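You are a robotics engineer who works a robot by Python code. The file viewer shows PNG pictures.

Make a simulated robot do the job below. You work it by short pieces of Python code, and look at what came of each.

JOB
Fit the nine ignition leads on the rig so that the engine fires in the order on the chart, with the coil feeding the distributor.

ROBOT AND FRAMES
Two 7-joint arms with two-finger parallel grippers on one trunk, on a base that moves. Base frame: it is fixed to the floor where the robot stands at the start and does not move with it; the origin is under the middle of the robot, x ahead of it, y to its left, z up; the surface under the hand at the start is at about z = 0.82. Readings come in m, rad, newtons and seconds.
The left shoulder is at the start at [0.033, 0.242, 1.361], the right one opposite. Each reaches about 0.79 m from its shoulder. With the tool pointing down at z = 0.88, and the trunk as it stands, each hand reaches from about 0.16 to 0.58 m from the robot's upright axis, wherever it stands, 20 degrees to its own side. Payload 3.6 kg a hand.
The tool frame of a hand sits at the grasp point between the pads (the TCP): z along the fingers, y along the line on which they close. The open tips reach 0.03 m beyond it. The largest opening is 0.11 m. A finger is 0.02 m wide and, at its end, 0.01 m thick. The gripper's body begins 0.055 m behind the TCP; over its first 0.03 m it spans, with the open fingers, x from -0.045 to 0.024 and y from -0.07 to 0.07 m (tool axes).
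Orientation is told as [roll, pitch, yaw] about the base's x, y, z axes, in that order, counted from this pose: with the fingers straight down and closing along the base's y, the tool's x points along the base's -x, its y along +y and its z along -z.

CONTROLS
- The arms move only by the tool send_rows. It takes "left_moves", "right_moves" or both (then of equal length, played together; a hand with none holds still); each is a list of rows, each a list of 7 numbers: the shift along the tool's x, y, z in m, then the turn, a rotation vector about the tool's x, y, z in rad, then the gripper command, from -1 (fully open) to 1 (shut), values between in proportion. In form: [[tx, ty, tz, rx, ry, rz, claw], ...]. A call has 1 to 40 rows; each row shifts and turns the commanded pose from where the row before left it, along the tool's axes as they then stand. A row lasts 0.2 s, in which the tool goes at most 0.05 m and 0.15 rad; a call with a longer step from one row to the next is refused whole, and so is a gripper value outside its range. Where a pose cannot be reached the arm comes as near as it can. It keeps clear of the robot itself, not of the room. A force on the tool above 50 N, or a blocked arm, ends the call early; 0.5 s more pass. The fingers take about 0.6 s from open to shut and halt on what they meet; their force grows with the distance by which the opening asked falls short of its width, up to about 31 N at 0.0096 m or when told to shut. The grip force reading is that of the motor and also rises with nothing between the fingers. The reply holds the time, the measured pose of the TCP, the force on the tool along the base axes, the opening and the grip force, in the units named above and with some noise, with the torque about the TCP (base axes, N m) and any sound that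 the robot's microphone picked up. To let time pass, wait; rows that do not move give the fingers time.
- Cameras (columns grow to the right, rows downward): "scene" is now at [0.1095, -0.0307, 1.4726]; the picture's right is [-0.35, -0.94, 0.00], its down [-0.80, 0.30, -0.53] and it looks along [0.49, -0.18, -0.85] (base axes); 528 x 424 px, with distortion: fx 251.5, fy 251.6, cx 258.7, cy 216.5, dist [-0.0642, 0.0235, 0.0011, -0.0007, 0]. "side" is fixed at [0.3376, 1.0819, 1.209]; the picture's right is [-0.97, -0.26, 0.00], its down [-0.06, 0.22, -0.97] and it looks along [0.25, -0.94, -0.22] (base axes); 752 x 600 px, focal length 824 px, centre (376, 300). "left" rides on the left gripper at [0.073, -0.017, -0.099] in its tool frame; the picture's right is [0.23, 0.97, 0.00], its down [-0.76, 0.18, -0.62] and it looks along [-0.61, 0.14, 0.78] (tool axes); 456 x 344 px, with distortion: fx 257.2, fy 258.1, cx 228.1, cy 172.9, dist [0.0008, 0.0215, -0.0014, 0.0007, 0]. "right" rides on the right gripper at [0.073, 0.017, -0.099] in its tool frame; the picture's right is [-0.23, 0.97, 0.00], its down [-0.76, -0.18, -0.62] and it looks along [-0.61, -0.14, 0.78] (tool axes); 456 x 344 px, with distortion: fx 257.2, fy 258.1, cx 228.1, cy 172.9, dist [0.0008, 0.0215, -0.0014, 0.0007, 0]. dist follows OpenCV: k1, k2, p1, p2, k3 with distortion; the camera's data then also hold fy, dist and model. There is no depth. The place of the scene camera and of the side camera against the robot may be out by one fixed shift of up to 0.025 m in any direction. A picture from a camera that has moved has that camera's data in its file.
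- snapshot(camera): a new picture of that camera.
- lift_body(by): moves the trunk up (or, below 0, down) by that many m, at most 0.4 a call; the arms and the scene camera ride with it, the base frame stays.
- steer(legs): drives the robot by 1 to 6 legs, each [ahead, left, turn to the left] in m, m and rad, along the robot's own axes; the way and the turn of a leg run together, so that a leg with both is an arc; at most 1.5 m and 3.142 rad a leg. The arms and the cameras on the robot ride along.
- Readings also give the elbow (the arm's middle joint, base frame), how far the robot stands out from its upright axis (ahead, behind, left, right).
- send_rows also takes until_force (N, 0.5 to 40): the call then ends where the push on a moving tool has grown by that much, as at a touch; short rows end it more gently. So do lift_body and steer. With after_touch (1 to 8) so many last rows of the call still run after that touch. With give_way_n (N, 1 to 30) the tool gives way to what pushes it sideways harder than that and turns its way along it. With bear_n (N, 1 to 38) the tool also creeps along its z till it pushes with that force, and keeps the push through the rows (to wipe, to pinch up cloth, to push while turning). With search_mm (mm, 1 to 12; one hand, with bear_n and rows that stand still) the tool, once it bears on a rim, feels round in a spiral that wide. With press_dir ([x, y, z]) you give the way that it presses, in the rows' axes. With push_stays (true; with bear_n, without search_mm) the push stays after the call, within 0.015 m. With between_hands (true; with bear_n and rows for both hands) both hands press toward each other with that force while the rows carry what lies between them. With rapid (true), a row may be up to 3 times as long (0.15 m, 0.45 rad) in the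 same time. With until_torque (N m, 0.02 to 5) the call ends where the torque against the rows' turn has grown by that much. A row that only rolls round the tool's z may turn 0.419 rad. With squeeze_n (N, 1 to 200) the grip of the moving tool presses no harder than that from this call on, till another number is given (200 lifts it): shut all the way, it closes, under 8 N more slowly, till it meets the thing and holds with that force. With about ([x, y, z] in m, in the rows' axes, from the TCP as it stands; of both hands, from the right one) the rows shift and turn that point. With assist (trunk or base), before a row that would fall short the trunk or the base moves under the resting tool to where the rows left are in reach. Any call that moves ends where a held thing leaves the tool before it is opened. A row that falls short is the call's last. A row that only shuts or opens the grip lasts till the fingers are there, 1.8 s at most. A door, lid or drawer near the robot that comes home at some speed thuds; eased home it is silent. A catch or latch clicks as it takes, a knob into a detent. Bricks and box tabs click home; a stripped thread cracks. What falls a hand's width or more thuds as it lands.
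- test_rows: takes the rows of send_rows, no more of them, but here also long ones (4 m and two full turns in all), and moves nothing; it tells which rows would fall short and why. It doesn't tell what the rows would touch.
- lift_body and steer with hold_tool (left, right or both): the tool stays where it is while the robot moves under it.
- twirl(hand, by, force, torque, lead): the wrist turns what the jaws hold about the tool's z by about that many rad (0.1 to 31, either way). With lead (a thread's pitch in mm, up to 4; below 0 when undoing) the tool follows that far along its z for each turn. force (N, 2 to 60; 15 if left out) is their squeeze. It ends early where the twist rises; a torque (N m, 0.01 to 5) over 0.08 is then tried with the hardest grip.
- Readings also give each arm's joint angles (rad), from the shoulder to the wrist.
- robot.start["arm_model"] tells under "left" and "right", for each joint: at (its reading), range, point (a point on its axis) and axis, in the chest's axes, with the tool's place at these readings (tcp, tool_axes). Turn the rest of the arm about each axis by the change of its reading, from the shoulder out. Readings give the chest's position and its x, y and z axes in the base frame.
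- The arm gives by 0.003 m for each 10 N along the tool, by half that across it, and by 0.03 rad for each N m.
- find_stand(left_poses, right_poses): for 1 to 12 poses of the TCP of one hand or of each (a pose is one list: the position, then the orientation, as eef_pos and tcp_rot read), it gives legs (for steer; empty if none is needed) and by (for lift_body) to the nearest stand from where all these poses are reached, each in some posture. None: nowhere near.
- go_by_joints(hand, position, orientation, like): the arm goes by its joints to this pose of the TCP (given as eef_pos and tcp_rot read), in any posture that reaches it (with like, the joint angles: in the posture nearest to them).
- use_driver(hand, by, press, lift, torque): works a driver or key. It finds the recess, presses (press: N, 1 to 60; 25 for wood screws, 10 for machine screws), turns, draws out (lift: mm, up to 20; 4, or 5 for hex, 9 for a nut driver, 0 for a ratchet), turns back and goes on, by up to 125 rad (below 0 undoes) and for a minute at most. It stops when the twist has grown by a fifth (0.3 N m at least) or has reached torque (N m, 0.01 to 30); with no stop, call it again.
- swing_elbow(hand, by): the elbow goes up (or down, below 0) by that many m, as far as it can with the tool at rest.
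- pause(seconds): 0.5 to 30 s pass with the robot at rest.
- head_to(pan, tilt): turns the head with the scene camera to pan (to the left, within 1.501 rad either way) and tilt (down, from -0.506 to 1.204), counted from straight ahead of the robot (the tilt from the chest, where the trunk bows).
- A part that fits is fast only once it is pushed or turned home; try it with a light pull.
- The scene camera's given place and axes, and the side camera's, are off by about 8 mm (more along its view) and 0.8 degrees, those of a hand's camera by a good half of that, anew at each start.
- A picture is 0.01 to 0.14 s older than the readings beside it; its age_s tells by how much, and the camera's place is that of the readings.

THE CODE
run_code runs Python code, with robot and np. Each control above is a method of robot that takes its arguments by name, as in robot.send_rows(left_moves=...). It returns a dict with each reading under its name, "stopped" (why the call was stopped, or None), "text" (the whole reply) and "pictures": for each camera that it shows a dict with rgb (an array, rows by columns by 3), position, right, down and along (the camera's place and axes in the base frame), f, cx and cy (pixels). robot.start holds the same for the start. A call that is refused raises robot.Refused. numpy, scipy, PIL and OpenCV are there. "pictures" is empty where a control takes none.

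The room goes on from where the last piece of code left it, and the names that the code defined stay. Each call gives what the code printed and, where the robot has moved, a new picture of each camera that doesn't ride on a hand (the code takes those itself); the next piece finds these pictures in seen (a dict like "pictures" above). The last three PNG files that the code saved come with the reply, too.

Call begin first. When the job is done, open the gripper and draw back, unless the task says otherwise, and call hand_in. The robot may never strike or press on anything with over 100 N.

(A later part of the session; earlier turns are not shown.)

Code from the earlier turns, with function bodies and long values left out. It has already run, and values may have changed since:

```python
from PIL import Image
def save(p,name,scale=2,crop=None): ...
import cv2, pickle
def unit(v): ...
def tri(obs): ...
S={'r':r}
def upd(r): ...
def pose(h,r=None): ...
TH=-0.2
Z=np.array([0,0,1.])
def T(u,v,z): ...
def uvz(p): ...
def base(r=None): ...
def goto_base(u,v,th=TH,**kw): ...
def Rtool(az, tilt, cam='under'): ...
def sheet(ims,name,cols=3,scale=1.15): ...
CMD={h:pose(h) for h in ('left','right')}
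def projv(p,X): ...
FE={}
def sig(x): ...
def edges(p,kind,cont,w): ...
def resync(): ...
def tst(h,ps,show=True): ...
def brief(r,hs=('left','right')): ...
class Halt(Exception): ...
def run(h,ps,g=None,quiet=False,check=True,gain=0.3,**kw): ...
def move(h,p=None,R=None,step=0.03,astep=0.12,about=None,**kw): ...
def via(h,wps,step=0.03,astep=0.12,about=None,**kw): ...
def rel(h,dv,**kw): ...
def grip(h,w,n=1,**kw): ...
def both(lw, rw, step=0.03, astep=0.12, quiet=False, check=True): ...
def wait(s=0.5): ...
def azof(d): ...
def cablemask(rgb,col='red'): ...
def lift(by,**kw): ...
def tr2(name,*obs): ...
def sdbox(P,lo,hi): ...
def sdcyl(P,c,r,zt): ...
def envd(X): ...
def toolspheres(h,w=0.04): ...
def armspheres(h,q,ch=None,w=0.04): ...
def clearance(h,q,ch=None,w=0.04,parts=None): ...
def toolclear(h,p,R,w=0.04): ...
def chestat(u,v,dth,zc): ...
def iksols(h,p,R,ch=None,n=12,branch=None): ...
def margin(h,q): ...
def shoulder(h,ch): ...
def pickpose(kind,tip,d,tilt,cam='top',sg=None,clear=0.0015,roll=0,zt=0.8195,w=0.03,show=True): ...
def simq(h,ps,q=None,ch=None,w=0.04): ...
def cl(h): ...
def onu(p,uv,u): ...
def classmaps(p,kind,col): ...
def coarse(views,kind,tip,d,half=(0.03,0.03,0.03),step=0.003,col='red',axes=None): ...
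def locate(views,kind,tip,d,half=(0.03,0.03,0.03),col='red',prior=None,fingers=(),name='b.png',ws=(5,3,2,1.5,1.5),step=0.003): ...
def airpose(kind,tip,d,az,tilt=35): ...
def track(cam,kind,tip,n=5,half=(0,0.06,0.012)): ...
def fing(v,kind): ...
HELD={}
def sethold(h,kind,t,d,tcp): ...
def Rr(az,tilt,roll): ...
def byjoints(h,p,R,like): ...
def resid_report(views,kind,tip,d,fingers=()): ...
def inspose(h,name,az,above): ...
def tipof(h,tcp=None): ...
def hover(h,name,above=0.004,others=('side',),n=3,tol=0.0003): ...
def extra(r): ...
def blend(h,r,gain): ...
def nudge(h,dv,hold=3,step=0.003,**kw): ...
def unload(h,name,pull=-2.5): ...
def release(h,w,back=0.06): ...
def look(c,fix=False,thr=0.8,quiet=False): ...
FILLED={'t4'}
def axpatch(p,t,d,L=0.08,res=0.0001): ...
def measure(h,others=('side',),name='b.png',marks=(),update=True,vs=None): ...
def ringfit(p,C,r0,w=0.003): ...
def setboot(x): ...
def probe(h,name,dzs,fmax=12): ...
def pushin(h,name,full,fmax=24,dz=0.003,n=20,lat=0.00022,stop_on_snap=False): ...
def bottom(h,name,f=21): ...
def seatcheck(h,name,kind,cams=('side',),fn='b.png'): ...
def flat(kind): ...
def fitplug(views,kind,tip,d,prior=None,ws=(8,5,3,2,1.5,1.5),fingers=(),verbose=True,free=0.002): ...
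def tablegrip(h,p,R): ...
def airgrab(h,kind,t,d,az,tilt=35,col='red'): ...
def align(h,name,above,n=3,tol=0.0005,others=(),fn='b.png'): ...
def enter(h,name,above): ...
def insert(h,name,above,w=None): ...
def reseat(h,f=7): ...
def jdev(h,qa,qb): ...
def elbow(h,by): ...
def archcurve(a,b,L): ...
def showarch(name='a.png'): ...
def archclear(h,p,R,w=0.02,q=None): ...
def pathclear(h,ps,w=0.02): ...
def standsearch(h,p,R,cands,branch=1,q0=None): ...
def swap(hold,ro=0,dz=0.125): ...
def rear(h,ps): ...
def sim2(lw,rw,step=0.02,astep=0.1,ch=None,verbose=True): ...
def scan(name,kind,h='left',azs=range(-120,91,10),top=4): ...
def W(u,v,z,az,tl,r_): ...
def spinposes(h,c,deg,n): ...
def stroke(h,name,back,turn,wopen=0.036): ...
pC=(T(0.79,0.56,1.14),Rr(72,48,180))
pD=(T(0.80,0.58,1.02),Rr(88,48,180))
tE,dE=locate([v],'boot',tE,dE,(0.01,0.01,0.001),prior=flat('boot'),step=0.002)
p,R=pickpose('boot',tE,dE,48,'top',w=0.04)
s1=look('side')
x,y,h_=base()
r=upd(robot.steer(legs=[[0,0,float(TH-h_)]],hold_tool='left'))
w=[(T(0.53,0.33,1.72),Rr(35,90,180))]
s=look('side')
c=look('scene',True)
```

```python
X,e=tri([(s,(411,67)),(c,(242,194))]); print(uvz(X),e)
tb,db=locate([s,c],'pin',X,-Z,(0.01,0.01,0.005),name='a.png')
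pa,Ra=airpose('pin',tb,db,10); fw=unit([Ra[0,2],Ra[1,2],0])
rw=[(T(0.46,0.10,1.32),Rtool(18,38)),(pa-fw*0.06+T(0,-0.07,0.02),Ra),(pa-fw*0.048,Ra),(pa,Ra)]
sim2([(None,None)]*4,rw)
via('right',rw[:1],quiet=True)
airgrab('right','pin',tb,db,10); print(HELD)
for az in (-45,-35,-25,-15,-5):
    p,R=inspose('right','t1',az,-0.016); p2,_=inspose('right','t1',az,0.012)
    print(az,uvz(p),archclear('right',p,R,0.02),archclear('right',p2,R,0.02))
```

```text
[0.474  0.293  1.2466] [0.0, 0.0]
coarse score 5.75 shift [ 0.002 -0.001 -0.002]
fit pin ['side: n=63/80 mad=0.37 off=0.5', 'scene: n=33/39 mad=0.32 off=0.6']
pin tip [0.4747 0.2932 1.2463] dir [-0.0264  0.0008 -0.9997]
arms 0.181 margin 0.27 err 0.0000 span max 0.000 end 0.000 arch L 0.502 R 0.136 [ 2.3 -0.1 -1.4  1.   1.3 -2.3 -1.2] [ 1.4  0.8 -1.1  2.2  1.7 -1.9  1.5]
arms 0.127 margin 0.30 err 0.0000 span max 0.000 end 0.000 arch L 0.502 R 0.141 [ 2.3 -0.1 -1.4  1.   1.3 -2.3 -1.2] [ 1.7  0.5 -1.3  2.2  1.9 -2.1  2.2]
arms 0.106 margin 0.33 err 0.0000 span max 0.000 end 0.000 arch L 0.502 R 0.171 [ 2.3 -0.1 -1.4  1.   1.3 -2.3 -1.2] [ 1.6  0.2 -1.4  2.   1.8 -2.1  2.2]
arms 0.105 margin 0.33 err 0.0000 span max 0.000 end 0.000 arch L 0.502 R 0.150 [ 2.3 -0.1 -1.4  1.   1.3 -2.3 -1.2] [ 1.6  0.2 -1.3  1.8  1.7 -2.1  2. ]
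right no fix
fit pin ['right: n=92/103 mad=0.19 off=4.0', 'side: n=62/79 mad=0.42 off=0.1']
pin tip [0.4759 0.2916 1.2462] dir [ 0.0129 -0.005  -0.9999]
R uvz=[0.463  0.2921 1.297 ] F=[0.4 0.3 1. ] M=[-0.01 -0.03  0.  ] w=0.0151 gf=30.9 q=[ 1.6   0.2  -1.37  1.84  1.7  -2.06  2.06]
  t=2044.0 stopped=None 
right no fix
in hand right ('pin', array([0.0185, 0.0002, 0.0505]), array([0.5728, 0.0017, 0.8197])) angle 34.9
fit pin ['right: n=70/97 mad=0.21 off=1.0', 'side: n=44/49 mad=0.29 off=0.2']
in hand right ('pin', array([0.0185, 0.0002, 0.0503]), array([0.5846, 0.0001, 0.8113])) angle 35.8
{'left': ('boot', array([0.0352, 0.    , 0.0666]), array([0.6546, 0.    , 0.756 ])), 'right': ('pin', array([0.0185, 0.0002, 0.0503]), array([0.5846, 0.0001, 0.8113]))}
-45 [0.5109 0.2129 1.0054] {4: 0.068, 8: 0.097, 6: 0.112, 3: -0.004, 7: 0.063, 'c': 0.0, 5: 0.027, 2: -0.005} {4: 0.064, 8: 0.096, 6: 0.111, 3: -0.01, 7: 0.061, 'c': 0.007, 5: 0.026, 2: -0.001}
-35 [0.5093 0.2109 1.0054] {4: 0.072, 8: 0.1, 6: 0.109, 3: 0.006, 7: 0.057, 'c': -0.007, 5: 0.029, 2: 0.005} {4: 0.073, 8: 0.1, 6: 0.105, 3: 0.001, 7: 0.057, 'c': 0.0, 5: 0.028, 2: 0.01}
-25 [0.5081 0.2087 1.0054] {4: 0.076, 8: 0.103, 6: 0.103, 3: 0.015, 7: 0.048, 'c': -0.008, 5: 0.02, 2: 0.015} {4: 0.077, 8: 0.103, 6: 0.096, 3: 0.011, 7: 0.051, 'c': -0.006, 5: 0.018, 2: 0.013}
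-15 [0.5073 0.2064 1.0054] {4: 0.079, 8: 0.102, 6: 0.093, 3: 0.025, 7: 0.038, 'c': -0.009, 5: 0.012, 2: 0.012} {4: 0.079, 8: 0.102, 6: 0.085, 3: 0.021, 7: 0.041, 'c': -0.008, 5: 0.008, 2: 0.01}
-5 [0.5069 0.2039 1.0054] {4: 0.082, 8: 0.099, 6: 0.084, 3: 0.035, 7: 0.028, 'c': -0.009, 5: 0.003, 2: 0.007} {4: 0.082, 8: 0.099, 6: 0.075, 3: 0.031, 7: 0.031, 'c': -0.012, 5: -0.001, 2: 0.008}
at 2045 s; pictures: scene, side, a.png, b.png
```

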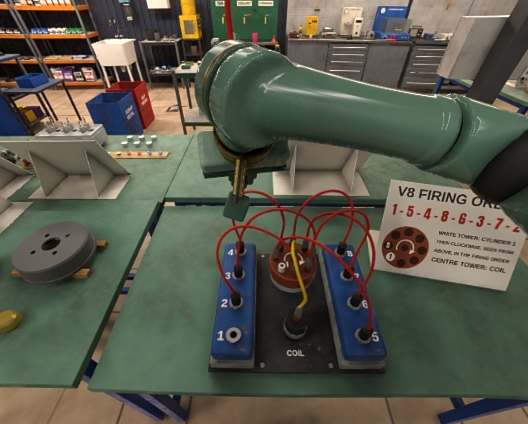

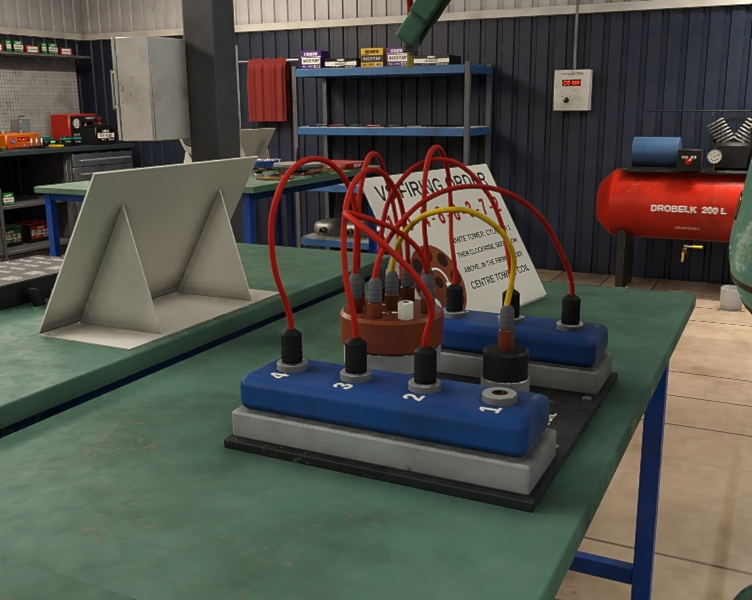

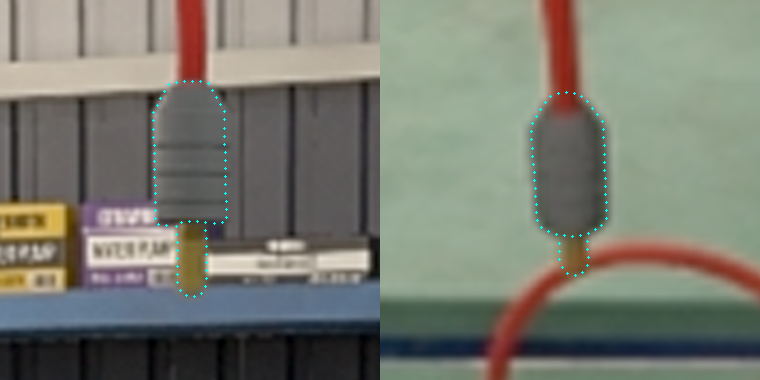

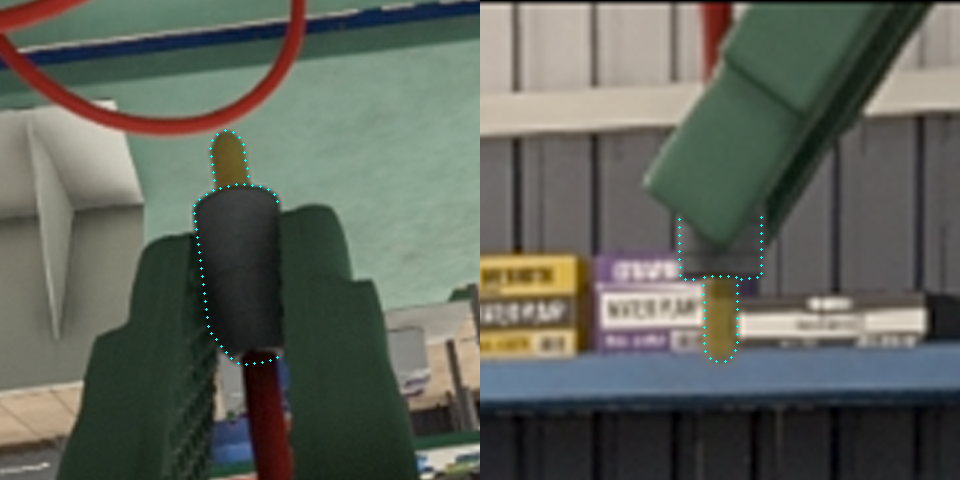

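```python
AZ=-28
ph,Rh=inspose('right','t1',AZ,0.012); fw=unit([Rh[0,2],Rh[1,2],0])
rw=[(ph-fw*0.08+Z*0.16,Rtool(-8,35.8)),(ph-fw*0.075+Z*0.04,Rh),(ph-fw*0.03+Z*0.006,Rh),(ph,Rh)]
lw=[(T(0.53,0.29,1.585),Rr(10,88,178)),(T(0.54,0.27,1.44),Rr(-15,82,170)),(T(0.545,0.255,1.385),Rr(-22,80,168)),(T(0.545,0.245,1.35),Rr(-25,80,165))]
sim2(lw,rw)
```

```text
arms 0.116 margin 0.37 err 0.0002 span max 0.415 end 0.392 arch L 0.405 R 0.082 [ 2.   0.2 -1.4  1.7  1.2 -2.2 -1. ] [ 1.5  0.3 -1.6  2.   1.6 -2.1  2.6]
arms 0.124 margin 0.14 err 0.0003 span max 0.388 end 0.366 arch L 0.261 R 0.040 [ 1.8  0.4 -1.5  2.   0.8 -1.6 -1.1] [ 1.3  0.1 -1.8  1.7  1.5 -2.1  2.9]
arms 0.114 margin 0.22 err 0.0000 span max 0.357 end 0.339 arch L 0.205 R 0.018 [ 1.7  0.4 -1.5  2.   0.7 -1.4 -1.1] [ 1.3  0.2 -1.8  1.5  1.3 -1.9  2.6]
arms 0.081 margin 0.42 err 0.0000 span max 0.323 end 0.308 arch L 0.172 R -0.003 [ 1.6  0.4 -1.6  1.9  0.5 -1.3 -1.1] [ 1.3  0.2 -1.8  1.4  1.2 -1.8  2.5]
at 2045 s; pictures: none, as the robot has not moved
```

```python
AZ=-25
ph,Rh=inspose('right','t1',AZ,0.012); fw=unit([Rh[0,2],Rh[1,2],0])
rw=[(ph-fw*0.08+Z*0.16+T(0,0.008,0),Rtool(-4,35.8)),(ph-fw*0.075+Z*0.04+T(0,0.012,0),Rtool(-18,35.8)),(ph-fw*0.03+Z*0.006+T(0,0.004,0),Rh),(ph,Rh)]
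sim2(lw,rw)
both(lw[:2],rw[:2],step=0.015,astep=0.08)
save(look('right'),'b.png',1.4)
```

```text
arms 0.116 margin 0.37 err 0.0003 span max 0.415 end 0.391 arch L 0.405 R 0.085 [ 2.   0.2 -1.4  1.7  1.2 -2.2 -1. ] [ 1.5  0.3 -1.6  2.   1.6 -2.1  2.5]
arms 0.126 margin 0.34 err 0.0003 span max 0.388 end 0.366 arch L 0.261 R 0.049 [ 1.8  0.4 -1.5  2.   0.8 -1.6 -1.1] [ 1.3  0.2 -1.7  1.7  1.3 -2.1  2.7]
arms 0.115 margin 0.37 err 0.0000 span max 0.357 end 0.339 arch L 0.205 R 0.018 [ 1.7  0.4 -1.5  2.   0.7 -1.4 -1.1] [ 1.2  0.2 -1.7  1.6  1.2 -1.9  2.6]
arms 0.083 margin 0.48 err 0.0000 span max 0.323 end 0.308 arch L 0.172 R -0.006 [ 1.6  0.4 -1.6  1.9  0.5 -1.3 -1.1] [ 1.2  0.2 -1.7  1.5  1.2 -1.8  2.5]
L uvz=[0.5402 0.2713 1.4402] F=[ 0.5  0.1 -0.5] M=[-0.02  0.02 -0.02] w=0.0221 gf=31.3 q=[ 1.76  0.42 -1.48  1.96  0.82 -1.57 -1.06]
R uvz=[0.4396 0.2538 1.0733] F=[-1.1 -0.5  0.7] M=[ 0.02  0.   -0.04] w=0.0151 gf=31.3 q=[ 1.27  0.16 -1.74  1.75  1.32 -2.06  2.67]
  t=2049.0 stopped=None
at 2049 s; pictures: scene, side, b.png
```

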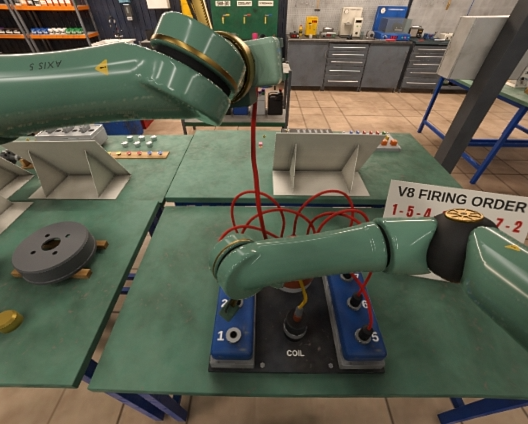

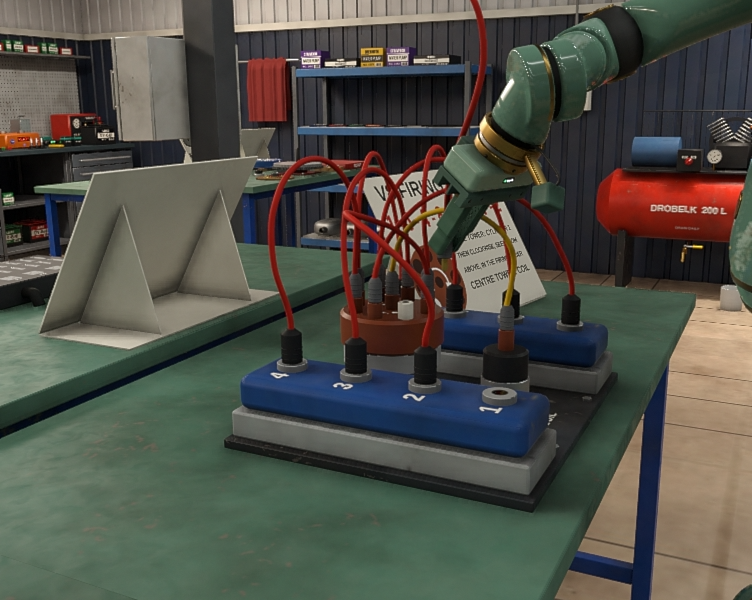

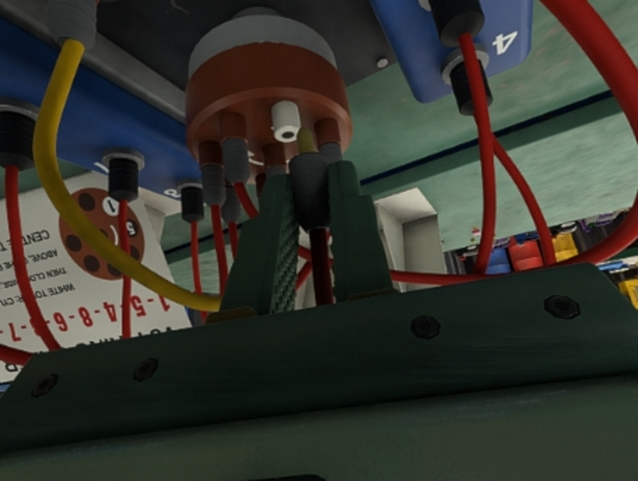

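```python
both(lw[2:],rw[2:],step=0.005,astep=0.06)
e=align('right','t1',0.012,n=2,others=('side',))
for i in range(3):
    if np.linalg.norm(e[:2])<0.0006: break
    nudge('right',np.r_[e[:2]*0.65,0])
    e=align('right','t1',0.012,n=1,others=('side',))
```

```text
L uvz=[0.5444 0.246  1.3501] F=[0.6 0.6 0.1] M=[0.   0.04 0.04] w=0.0221 gf=30.9 q=[ 1.57  0.43 -1.55  1.95  0.54 -1.3  -1.06]
R uvz=[0.5059 0.209  1.0345] F=[-1.   0.2 -0.8] M=[-0.04 -0.06 -0.01] w=0.0152 gf=31.2 q=[ 1.22  0.19 -1.72  1.48  1.18 -1.82  2.46]
  t=2053.5 stopped=None 
right fix t1 [0.1 0.2 0.1] maxerr 0.0
fit pin ['right: n=50/96 mad=0.25 off=0.9', 'side: n=25/38 mad=0.32 off=0.1']
in hand right ('pin', array([0.0187, 0.0003, 0.0497]), array([0.5832, 0.    , 0.8124])) angle 35.7
 -> err mm [ 2.05 -0.58 -1.73] tilt 0.3
right fix t1 [0.5 0.4 0.2] maxerr 0.01
fit pin ['right: n=52/96 mad=0.28 off=0.3', 'side: n=23/37 mad=0.22 off=0.0']
in hand right ('pin', array([0.0188, 0.0004, 0.0496]), array([ 0.5827, -0.0004,  0.8127])) angle 35.6
 -> err mm [0.8  0.79 0.25] tilt 0.14
right fix t1 [0.3 0.2 0.1] maxerr 0.0
fit pin ['right: n=53/95 mad=0.28 off=1.6', 'side: n=28/37 mad=0.24 off=0.0']
in hand right ('pin', array([0.0189, 0.0006, 0.0492]), array([ 0.5839, -0.0002,  0.8118])) angle 35.7
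 -> err mm [-0.28 -0.33  0.33] tilt 0.16
at 2057 s; pictures: scene, side, b.png
```

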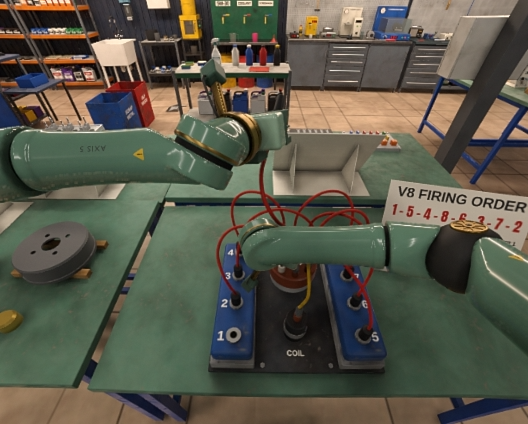

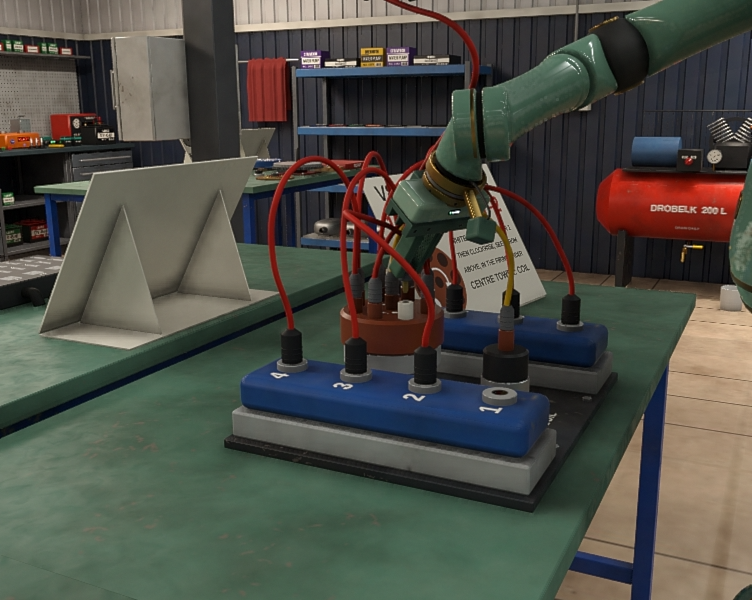

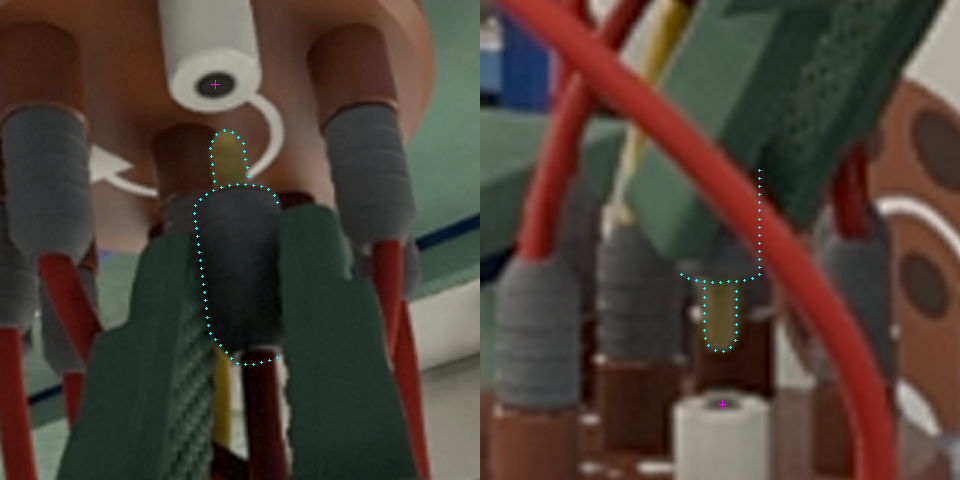

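```python
insert('right','t1',0.012)
seatcheck('right','t1','pin')
```

```text
enter [ 1.7  0.2 -1.9] F [-0.8 -2.8 -0.4] None 
  tip-hole [-0.1  0.1 -5.7] F [ 0.2 -0.6  3.1] M [-0.08 -0.02  0.  ]  
  tip-hole [ 0.1  0.9 -7.3] F [-0.4 -0.3  2.6] M [-0.04 -0.04  0.  ]  
  tip-hole [ 0.7  0.6 -8.7] F [-0.8 -1.9  4.3] M [-0.11 -0.   -0.05]  
  tip-hole [ 0.1  0.1 -9.4] F [ 0.9 -1.1  8.5] M [-0.08 -0.17 -0.02]  
  tip-hole [ -0.    0.8 -12.9] F [-1.3 -3.2 12.2] M [-0.22 -0.09 -0.03]  
  tip-hole [  0.1   1.4 -16.4] F [ 0.9 -0.9 10.2] M [-0.06 -0.14 -0.02]  heard: snap
  tip-hole [  0.2   1.4 -16.4] F [ 0.2 -0.8 15.4] M [-0.12 -0.16 -0.03]  
  press -16.5 [-0.4 -2.  21.1] 
  up: depth -16.5 F [ 1.1  0.3 14.6] 
  up: depth -16.5 F [1.8 0.6 2.1] 
  up: depth -16.4 F [2.  2.  0.6] 
  up: depth -16.4 F [ 2.   2.3 -0.2] 
  up: depth -16.5 F [1.6 3.  0.1] 
  up: depth -16.4 F [ 2.7  3.2 -3.1] 
  reseat 9.4 eased [1.4 2.7 0.9] 
  opened F [-0.7  1.1  0.8] cmd-meas [ 0.3 -1.4 -1.8] 
R uvz=[0.4584 0.2309 1.053 ] F=[-0.3  0.1 -0.3] M=[0.05 0.01 0.01] w=0.0253 gf=0.0 q=[ 1.22  0.18 -1.72  1.65  1.28 -2.03  2.68]
  t=2082.5 stopped=None 
right no fix
fit pin ['right: n=55/88 mad=0.57 off=0.4', 'side: n=44/61 mad=0.46 off=0.1']
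SEAT t1 [ -0.0455   0.1207 -16.9058] [-0.0034  0.006  -1.    ]
at 2083 s; pictures: scene, side, b.png
```

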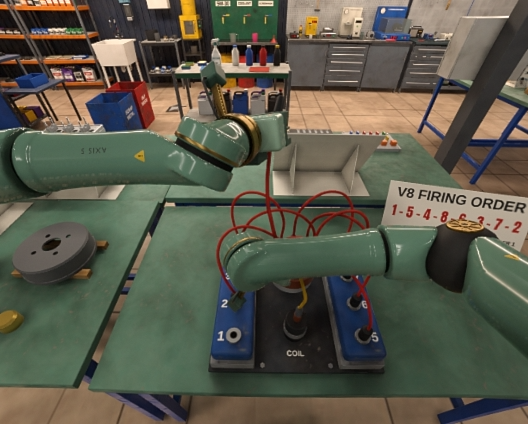

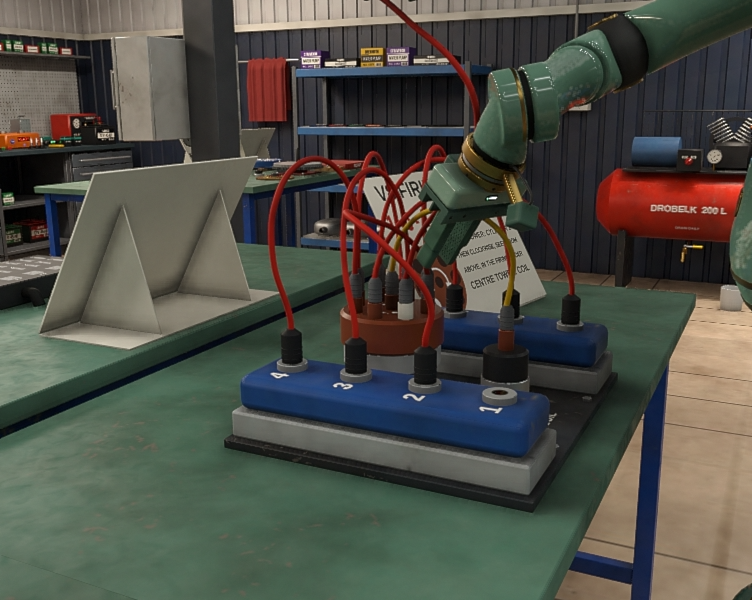

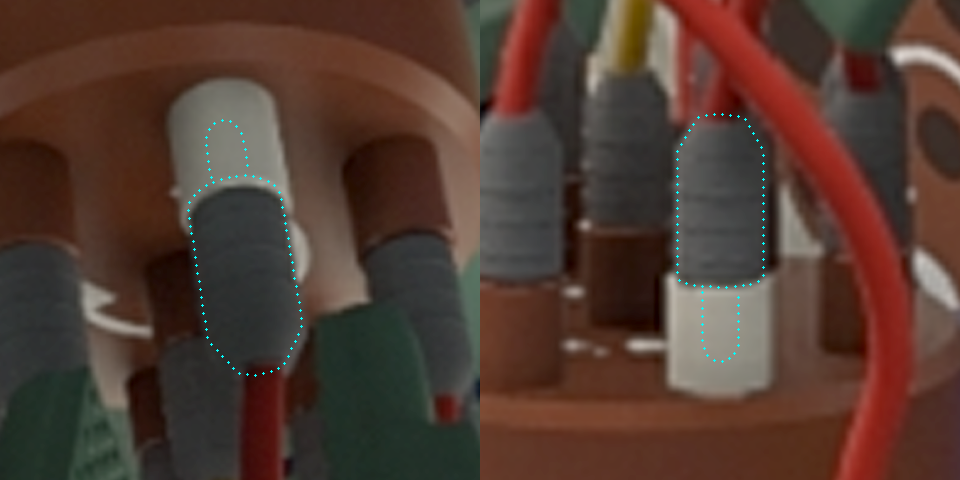

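```python
R=CMD['right'][1]
move('right',T(0.40,0.25,1.07),Rtool(-12,35),step=0.015,quiet=True)
goto_base(-0.10,0.20,hold_tool='both'); resync()
w=[(T(0.345,0.23,1.13),Rtool(5,35)),(T(0.33,0.10,1.17),Rtool(20,38)),(T(0.34,-0.10,1.20),Rtool(20,45))]
sim2([(None,None)]*3,w); via('right',w,step=0.02)
AZ=10
ph,Rh=inspose('left','w1',AZ,0.025)
lw=[(T(0.50,0.29,1.31),Rr(-22,72,115)),(T(0.43,0.33,1.23),Rr(-18,58,55)),(T(0.365,0.335,1.12),Rr(-8,45,12)),(ph+Z*0.03,Rh),(ph,Rh)]
sim2(lw,[(None,None)]*5)
for x in lw: 
    r_,d_=rear('left',x); print(uvz(r_),uvz(d_),np.linalg.norm(r_-(FE['t1']+Z*0.03)))
```

```text
base uv [-0.0925  0.2027] h -0.199 stopped None chest [-0.0852  0.2025  1.3896]
arms 0.066 margin 0.42 err 0.0000 span max 0.000 end 0.000 arch L 0.171 R 0.060 [ 1.6  0.5 -1.6  1.6  0.5 -0.8 -1.3] [ 1.3  0.2 -1.6  1.8  1.3 -1.9  2.2]
arms 0.095 margin 0.26 err 0.0000 span max 0.000 end 0.000 arch L 0.171 R 0.085 [ 1.6  0.5 -1.6  1.6  0.5 -0.8 -1.3] [ 1.4  0.7 -1.6  2.3  1.2 -1.6  1.7]
arms 0.177 margin 0.18 err 0.0000 span max 0.000 end 0.000 arch L 0.171 R 0.083 [ 1.6  0.5 -1.6  1.6  0.5 -0.8 -1.3] [ 1.3  1.4 -1.5  2.3  1.2 -0.9  1. ]
R uvz=[ 0.3386 -0.1015  1.1994] F=[-0.3 -0.3 -1.7] M=[ 0.02  0.01 -0.04] w=0.0253 gf=0.1 q=[ 1.29  1.43 -1.45  2.28  1.17 -0.95  0.99]
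  t=2092.9 stopped=None 
arms 0.313 margin 0.23 err 0.0002 span max 0.000 end 0.000 arch L 0.150 R 0.176 [ 1.4  0.7 -1.3  1.9  0.7 -1.1 -0.6] [ 1.3  1.4 -1.5  2.3  1.2 -0.9  1. ]
arms 0.342 margin 0.23 err 0.0002 span max 0.000 end 0.000 arch L 0.130 R 0.176 [ 1.   0.7 -1.1  2.1  0.8 -1.4  0.4] [ 1.3  1.4 -1.5  2.3  1.2 -0.9  1. ]
arms 0.329 margin 0.23 err 0.0003 span max 0.000 end 0.000 arch L 0.105 R 0.176 [ 0.6  0.6 -0.9  2.1  0.8 -1.8  1.3] [ 1.3  1.4 -1.5  2.3  1.2 -0.9  1. ]
arms 0.306 margin 0.23 err 0.0000 span max 0.000 end 0.000 arch L 0.084 R 0.176 [ 0.4  0.4 -0.9  2.   0.5 -2.   1.8] [ 1.3  1.4 -1.5  2.3  1.2 -0.9  1. ]
arms 0.309 margin 0.23 err 0.0000 span max 0.000 end 0.000 arch L 0.074 R 0.176 [ 0.4  0.4 -1.   1.9  0.5 -1.8  1.8] [ 1.3  1.4 -1.5  2.3  1.2 -0.9  1. ]
[0.4975 0.2742 1.3012] [0.9681 0.2487 0.0295] 0.31065432525321307
[0.4356 0.3134 1.2351] [ 0.5862  0.3733 -0.719 ] 0.2737448971958043
[0.3805 0.3292 1.1276] [ 0.1     0.1234 -0.9873] 0.22821390724966759
[0.3591 0.3225 1.0498] [-0. -0. -1.] 0.20761906140419448
[0.3591 0.3225 1.0198] [-0. -0. -1.] 0.20249867022149426
at 2093 s; pictures: scene, side
```

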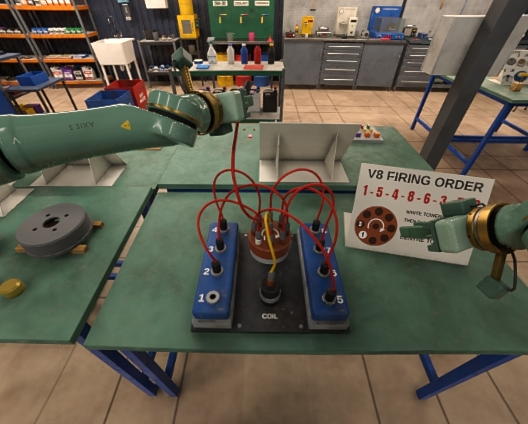

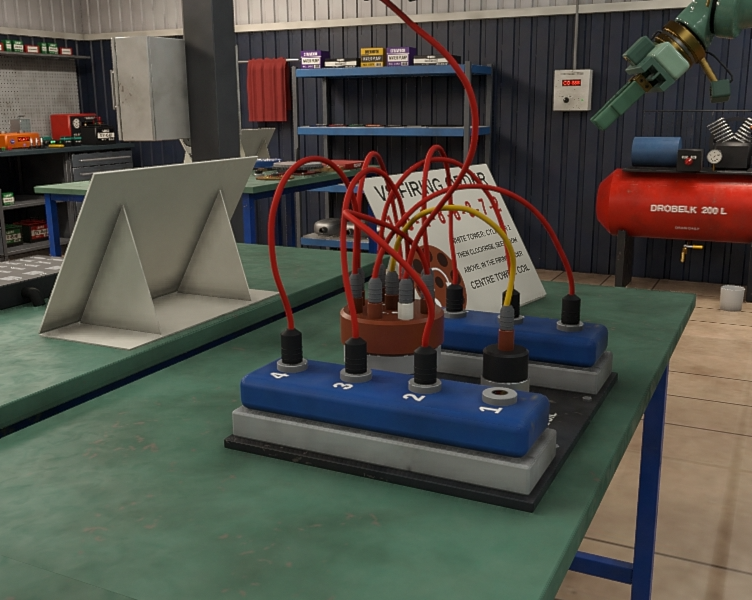

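```python
via('left',lw[:3],step=0.012,astep=0.07)
s1=look('side'); c1=look('scene')
via('left',lw[3:],step=0.01,astep=0.06)
sheet([c1['rgb'],s1['rgb'][0:424,200:728]],'a.png',2,1.3)
e=align('left','w1',0.025,n=2,others=('side',))
```

```text
L uvz=[0.3642 0.3338 1.1201] F=[-0.7  0.1 -0.4] M=[ 0.04 -0.    0.02] w=0.0221 gf=30.5 q=[ 0.62  0.6  -0.93  2.15  0.78 -1.78  1.28]
  t=2102.1 stopped=None 
L uvz=[0.343  0.3193 1.0134] F=[-0.6  0.7  0.5] M=[-0.02  0.03  0.02] w=0.0221 gf=30.9 q=[ 0.42  0.39 -0.97  1.9   0.46 -1.83  1.74]
  t=2105.1 stopped=None 
left fix w1 [-0.9 -0.5 -0.2] maxerr 0.01
fit boot ['left: n=151/191 mad=0.30 off=-2.7', 'side: n=67/98 mad=0.35 off=0.3']
in hand left ('boot', array([0.0351, 0.0005, 0.0648]), array([0.669 , 0.0003, 0.7433])) angle 42.0
 -> err mm [ 0.46 -1.34 -1.07] tilt 1.12
left fix w1 [ 0.2 -0.2 -0.1] maxerr 0.0
fit boot ['left: n=142/192 mad=0.29 off=-2.1', 'side: n=66/99 mad=0.29 off=0.2']
in hand left ('boot', array([0.0351, 0.0005, 0.065 ]), array([ 0.677 , -0.0005,  0.7359])) angle 42.6
 -> err mm [ 0.28  0.94 -0.33] tilt 0.44
at 2107 s; pictures: scene, side, a.png, b.png
```

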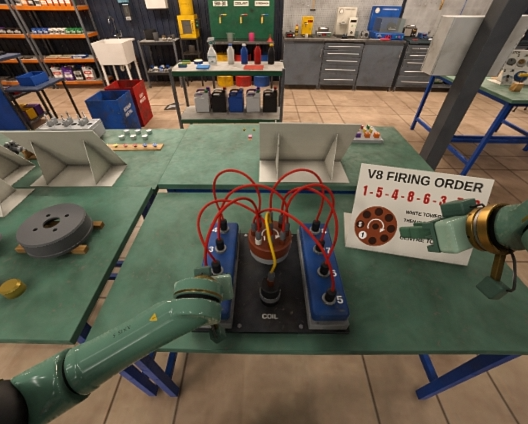

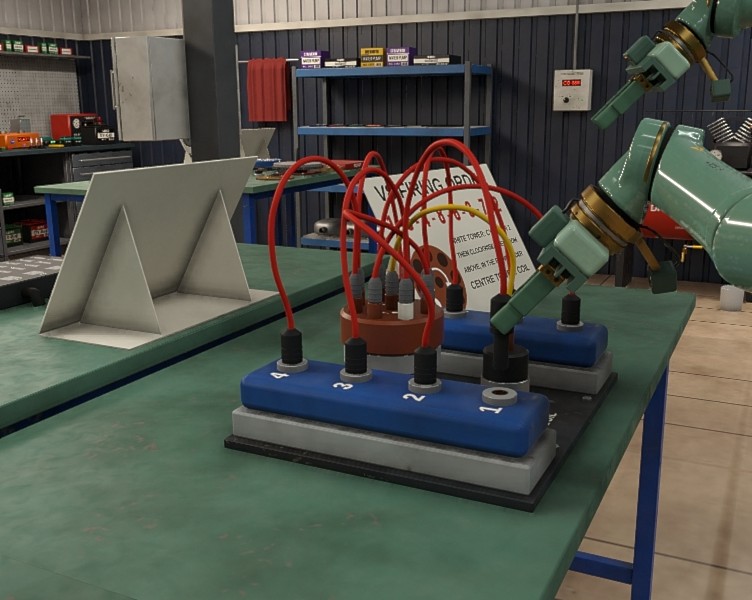

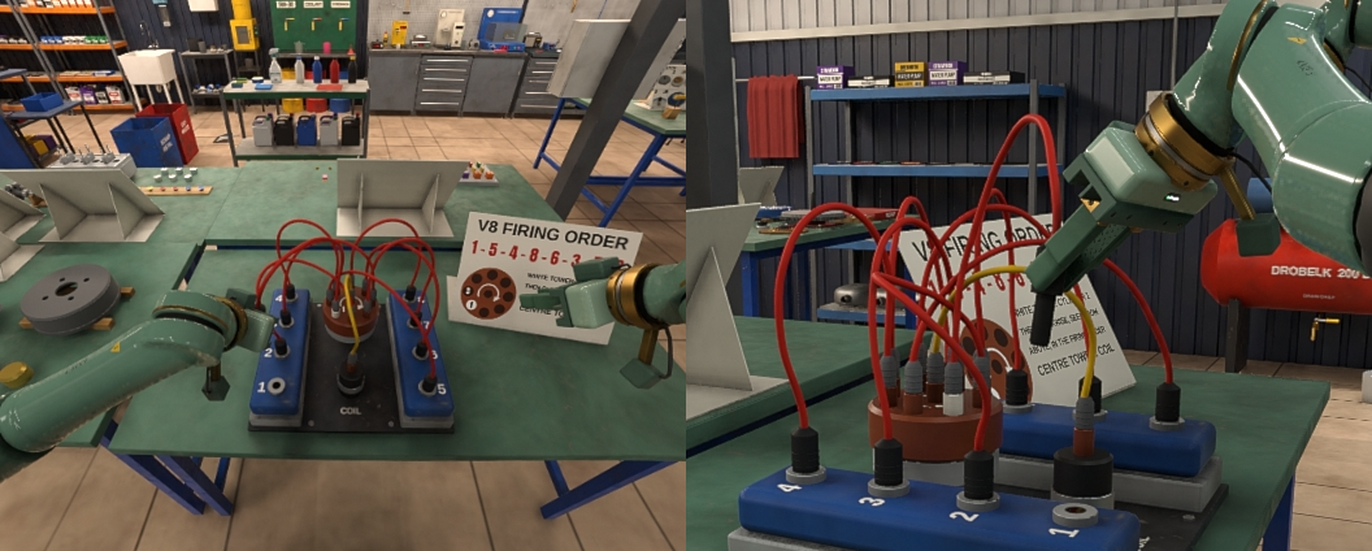

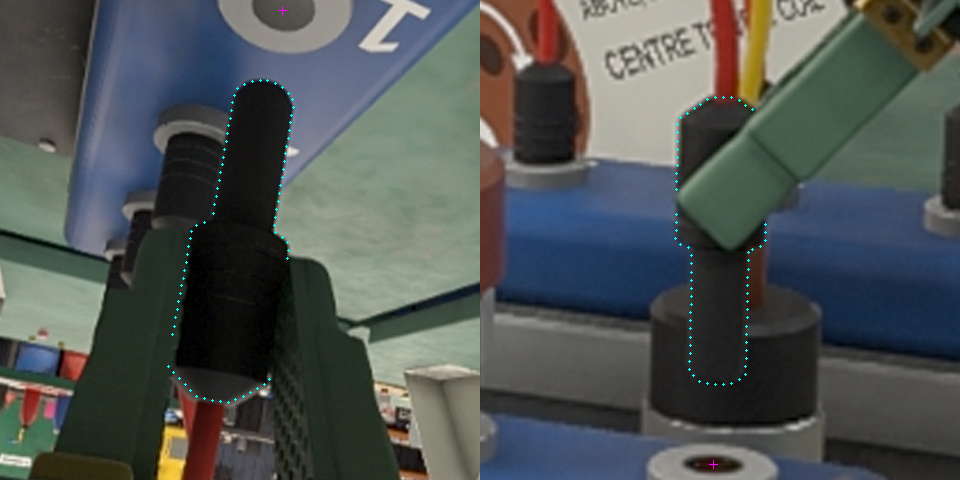

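```python
nudge('left',np.r_[e[:2]*0.6,0])
insert('left','w1',0.025)
seatcheck('left','w1','boot')
print(sorted(FILLED),len(FILLED))
```

```text
enter [ 0.8  1.1 -9.6] F [-0.1  1.3 -0.5] None 
  tip-hole [ -0.6  -0.4 -12.8] F [-0.5  0.2 -0.8] M [ 0.   -0.01  0.01]  
  tip-hole [  0.6  -0.6 -15.7] F [-0.2  1.8  1.9] M [0.07 0.02 0.01]  
  tip-hole [ -0.1   1.  -19. ] F [-0.8  1.4  2.7] M [0.07 0.01 0.03]  
  tip-hole [  0.1   0.1 -23.3] F [0.4 0.7 5. ] M [ 0.03 -0.05 -0.02]  
  tip-hole [  0.3   0.7 -24.4] F [-1.1  1.3  9.9] M [ 0.08 -0.06  0.06]  
  tip-hole [  0.5   0.3 -29.6] F [-3.   1.4 10.6] M [0.12 0.01 0.07]  
  tip-hole [  0.5   0.1 -31.7] F [-2.9  1.2 11. ] M [ 0.02 -0.07  0.05]  
  tip-hole [  0.1   0.4 -35.6] F [ 1.8 -0.9 13.1] M [ 0.03 -0.18  0.02]  
  tip-hole [  0.6  -0.4 -38.5] F [ 0.9  2.1 14.9] M [ 0.05 -0.14  0.05]  heard: snap
  tip-hole [  1.4   0.5 -40.8] F [ 0.6  0.6 21.3] M [ 0.06 -0.06  0.  ]  
  up: depth -40.9 F [-0.7 -0.5 13.1] 
  up: depth -40.9 F [0.6 0.8 1.3] 
  up: depth -40.8 F [ 1.8 -1.8 -2. ] 
  up: depth -40.9 F [ 2.1 -0.2 -5.7] 
  reseat 10.1 eased [-1.8 -2.9  3. ] 
  opened F [-0.8 -0.2  0. ] cmd-meas [-1.6 -0.3 -0.1] 
L uvz=[0.282  0.3112 0.9905] F=[-0.7  0.2  0.3] M=[ 0.02  0.   -0.02] w=0.038 gf=0.1 q=[ 0.28  0.41 -1.05  2.    0.3  -1.85  1.84]
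  t=2135.0 stopped=None 
left no fix
fit boot ['left: n=79/152 mad=0.27 off=-0.8', 'side: n=35/117 mad=0.23 off=0.1']
SEAT w1 [  0.1577   0.6365 -41.9735] [ 0.0121 -0.0069 -0.9999]
['coil', 't1', 't2', 't3', 't4', 't5', 't6', 't7', 't8', 'tc', 'w1', 'w2', 'w3', 'w4', 'w5', 'w6', 'w7', 'w8'] 18
at 2136 s; pictures: scene, side, b.png
```

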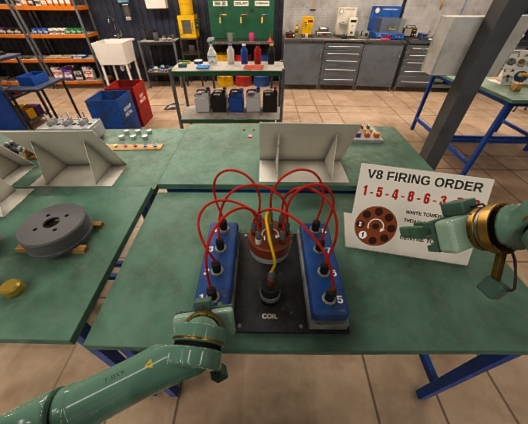

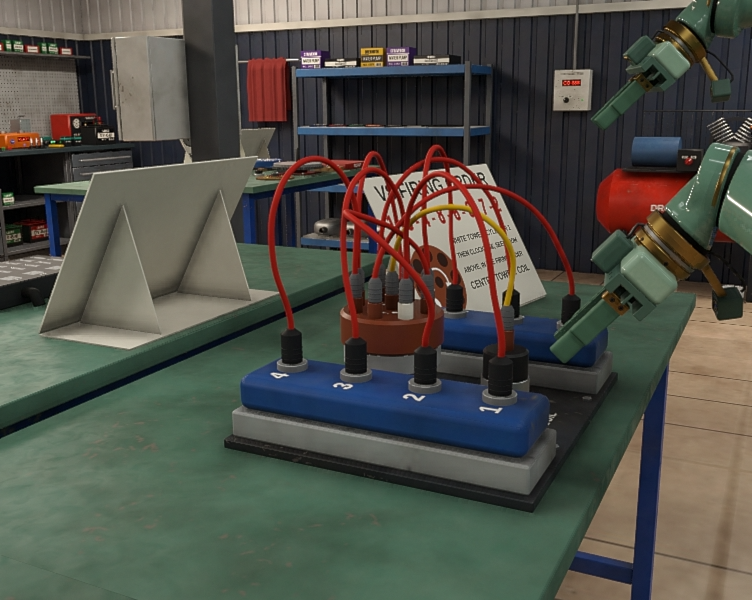

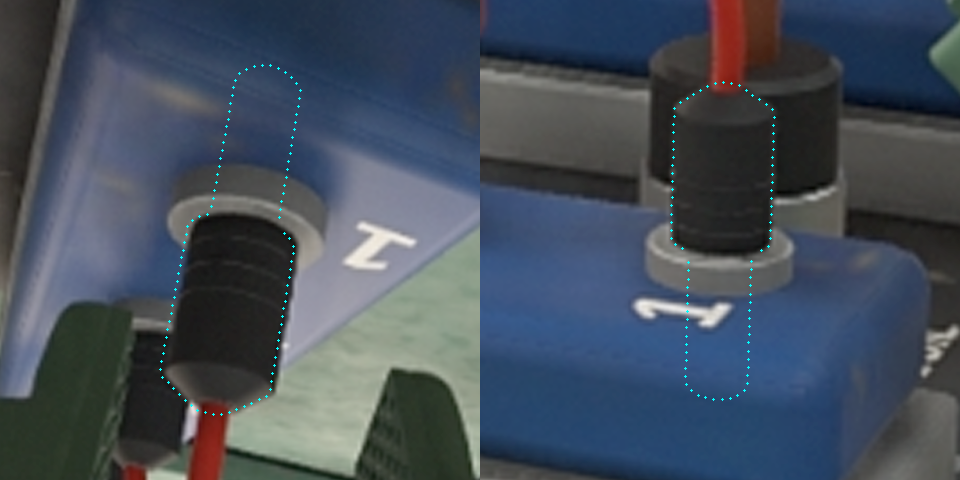

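```python
def seatoverlay(v,names_,crop,k):
    im=np.array(Image.fromarray(v['rgb']).crop(crop).resize((int((crop[2]-crop[0])*k),int((crop[3]-crop[1])*k)),Image.LANCZOS))
    for n in names_:
        top=FE[n]+Z*(0.04 if n[0]=='w' else 0.03)
        q=projv(v,np.array([top,FE[n]]))
        a=(int((q[0][0]+.5-crop[0])*k),int((q[0][1]+.5-crop[1])*k))
        cv2.drawMarker(im,a,(0,255,255),cv2.MARKER_CROSS,9,1); cv2.putText(im,n,(a[0]+6,a[1]-4),0,0.45,(0,255,255),1)
    return im
w=[(T(0.27,0.30,1.06),Rtool(0,42)),(T(0.31,0.22,1.14),Rtool(-8,30))]
sim2(w,[(None,None)]*2); via('left',w,step=0.02); grip('left',0.11,3,quiet=True)
v=look('left'); save(v,'a.png',2)
s=look('side'); Image.fromarray(seatoverlay(s,sorted(FILLED),(260,230,600,420),4.5)).save('b.png')
```

```text
arms 0.310 margin 0.23 err 0.0000 span max 0.000 end 0.000 arch L 0.136 R 0.176 [ 0.3  0.4 -1.   2.2  0.5 -2.   1.7] [ 1.3  1.4 -1.5  2.3  1.2 -0.9  1. ]
arms 0.215 margin 0.23 err 0.0000 span max 0.000 end 0.000 arch L 0.117 R 0.176 [ 0.5 -0.1 -0.7  2.1  1.  -2.6  1.6] [ 1.3  1.4 -1.5  2.3  1.2 -0.9  1. ]
L uvz=[0.3091 0.2198 1.1399] F=[-0.8 -0.6  0.3] M=[-0.   -0.03  0.04] w=0.038 gf=0.0 q=[ 0.44 -0.07 -0.72  2.05  1.   -2.6   1.64]
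  t=2138.1 stopped=None
at 2139 s; pictures: scene, side, a.png, b.png
```

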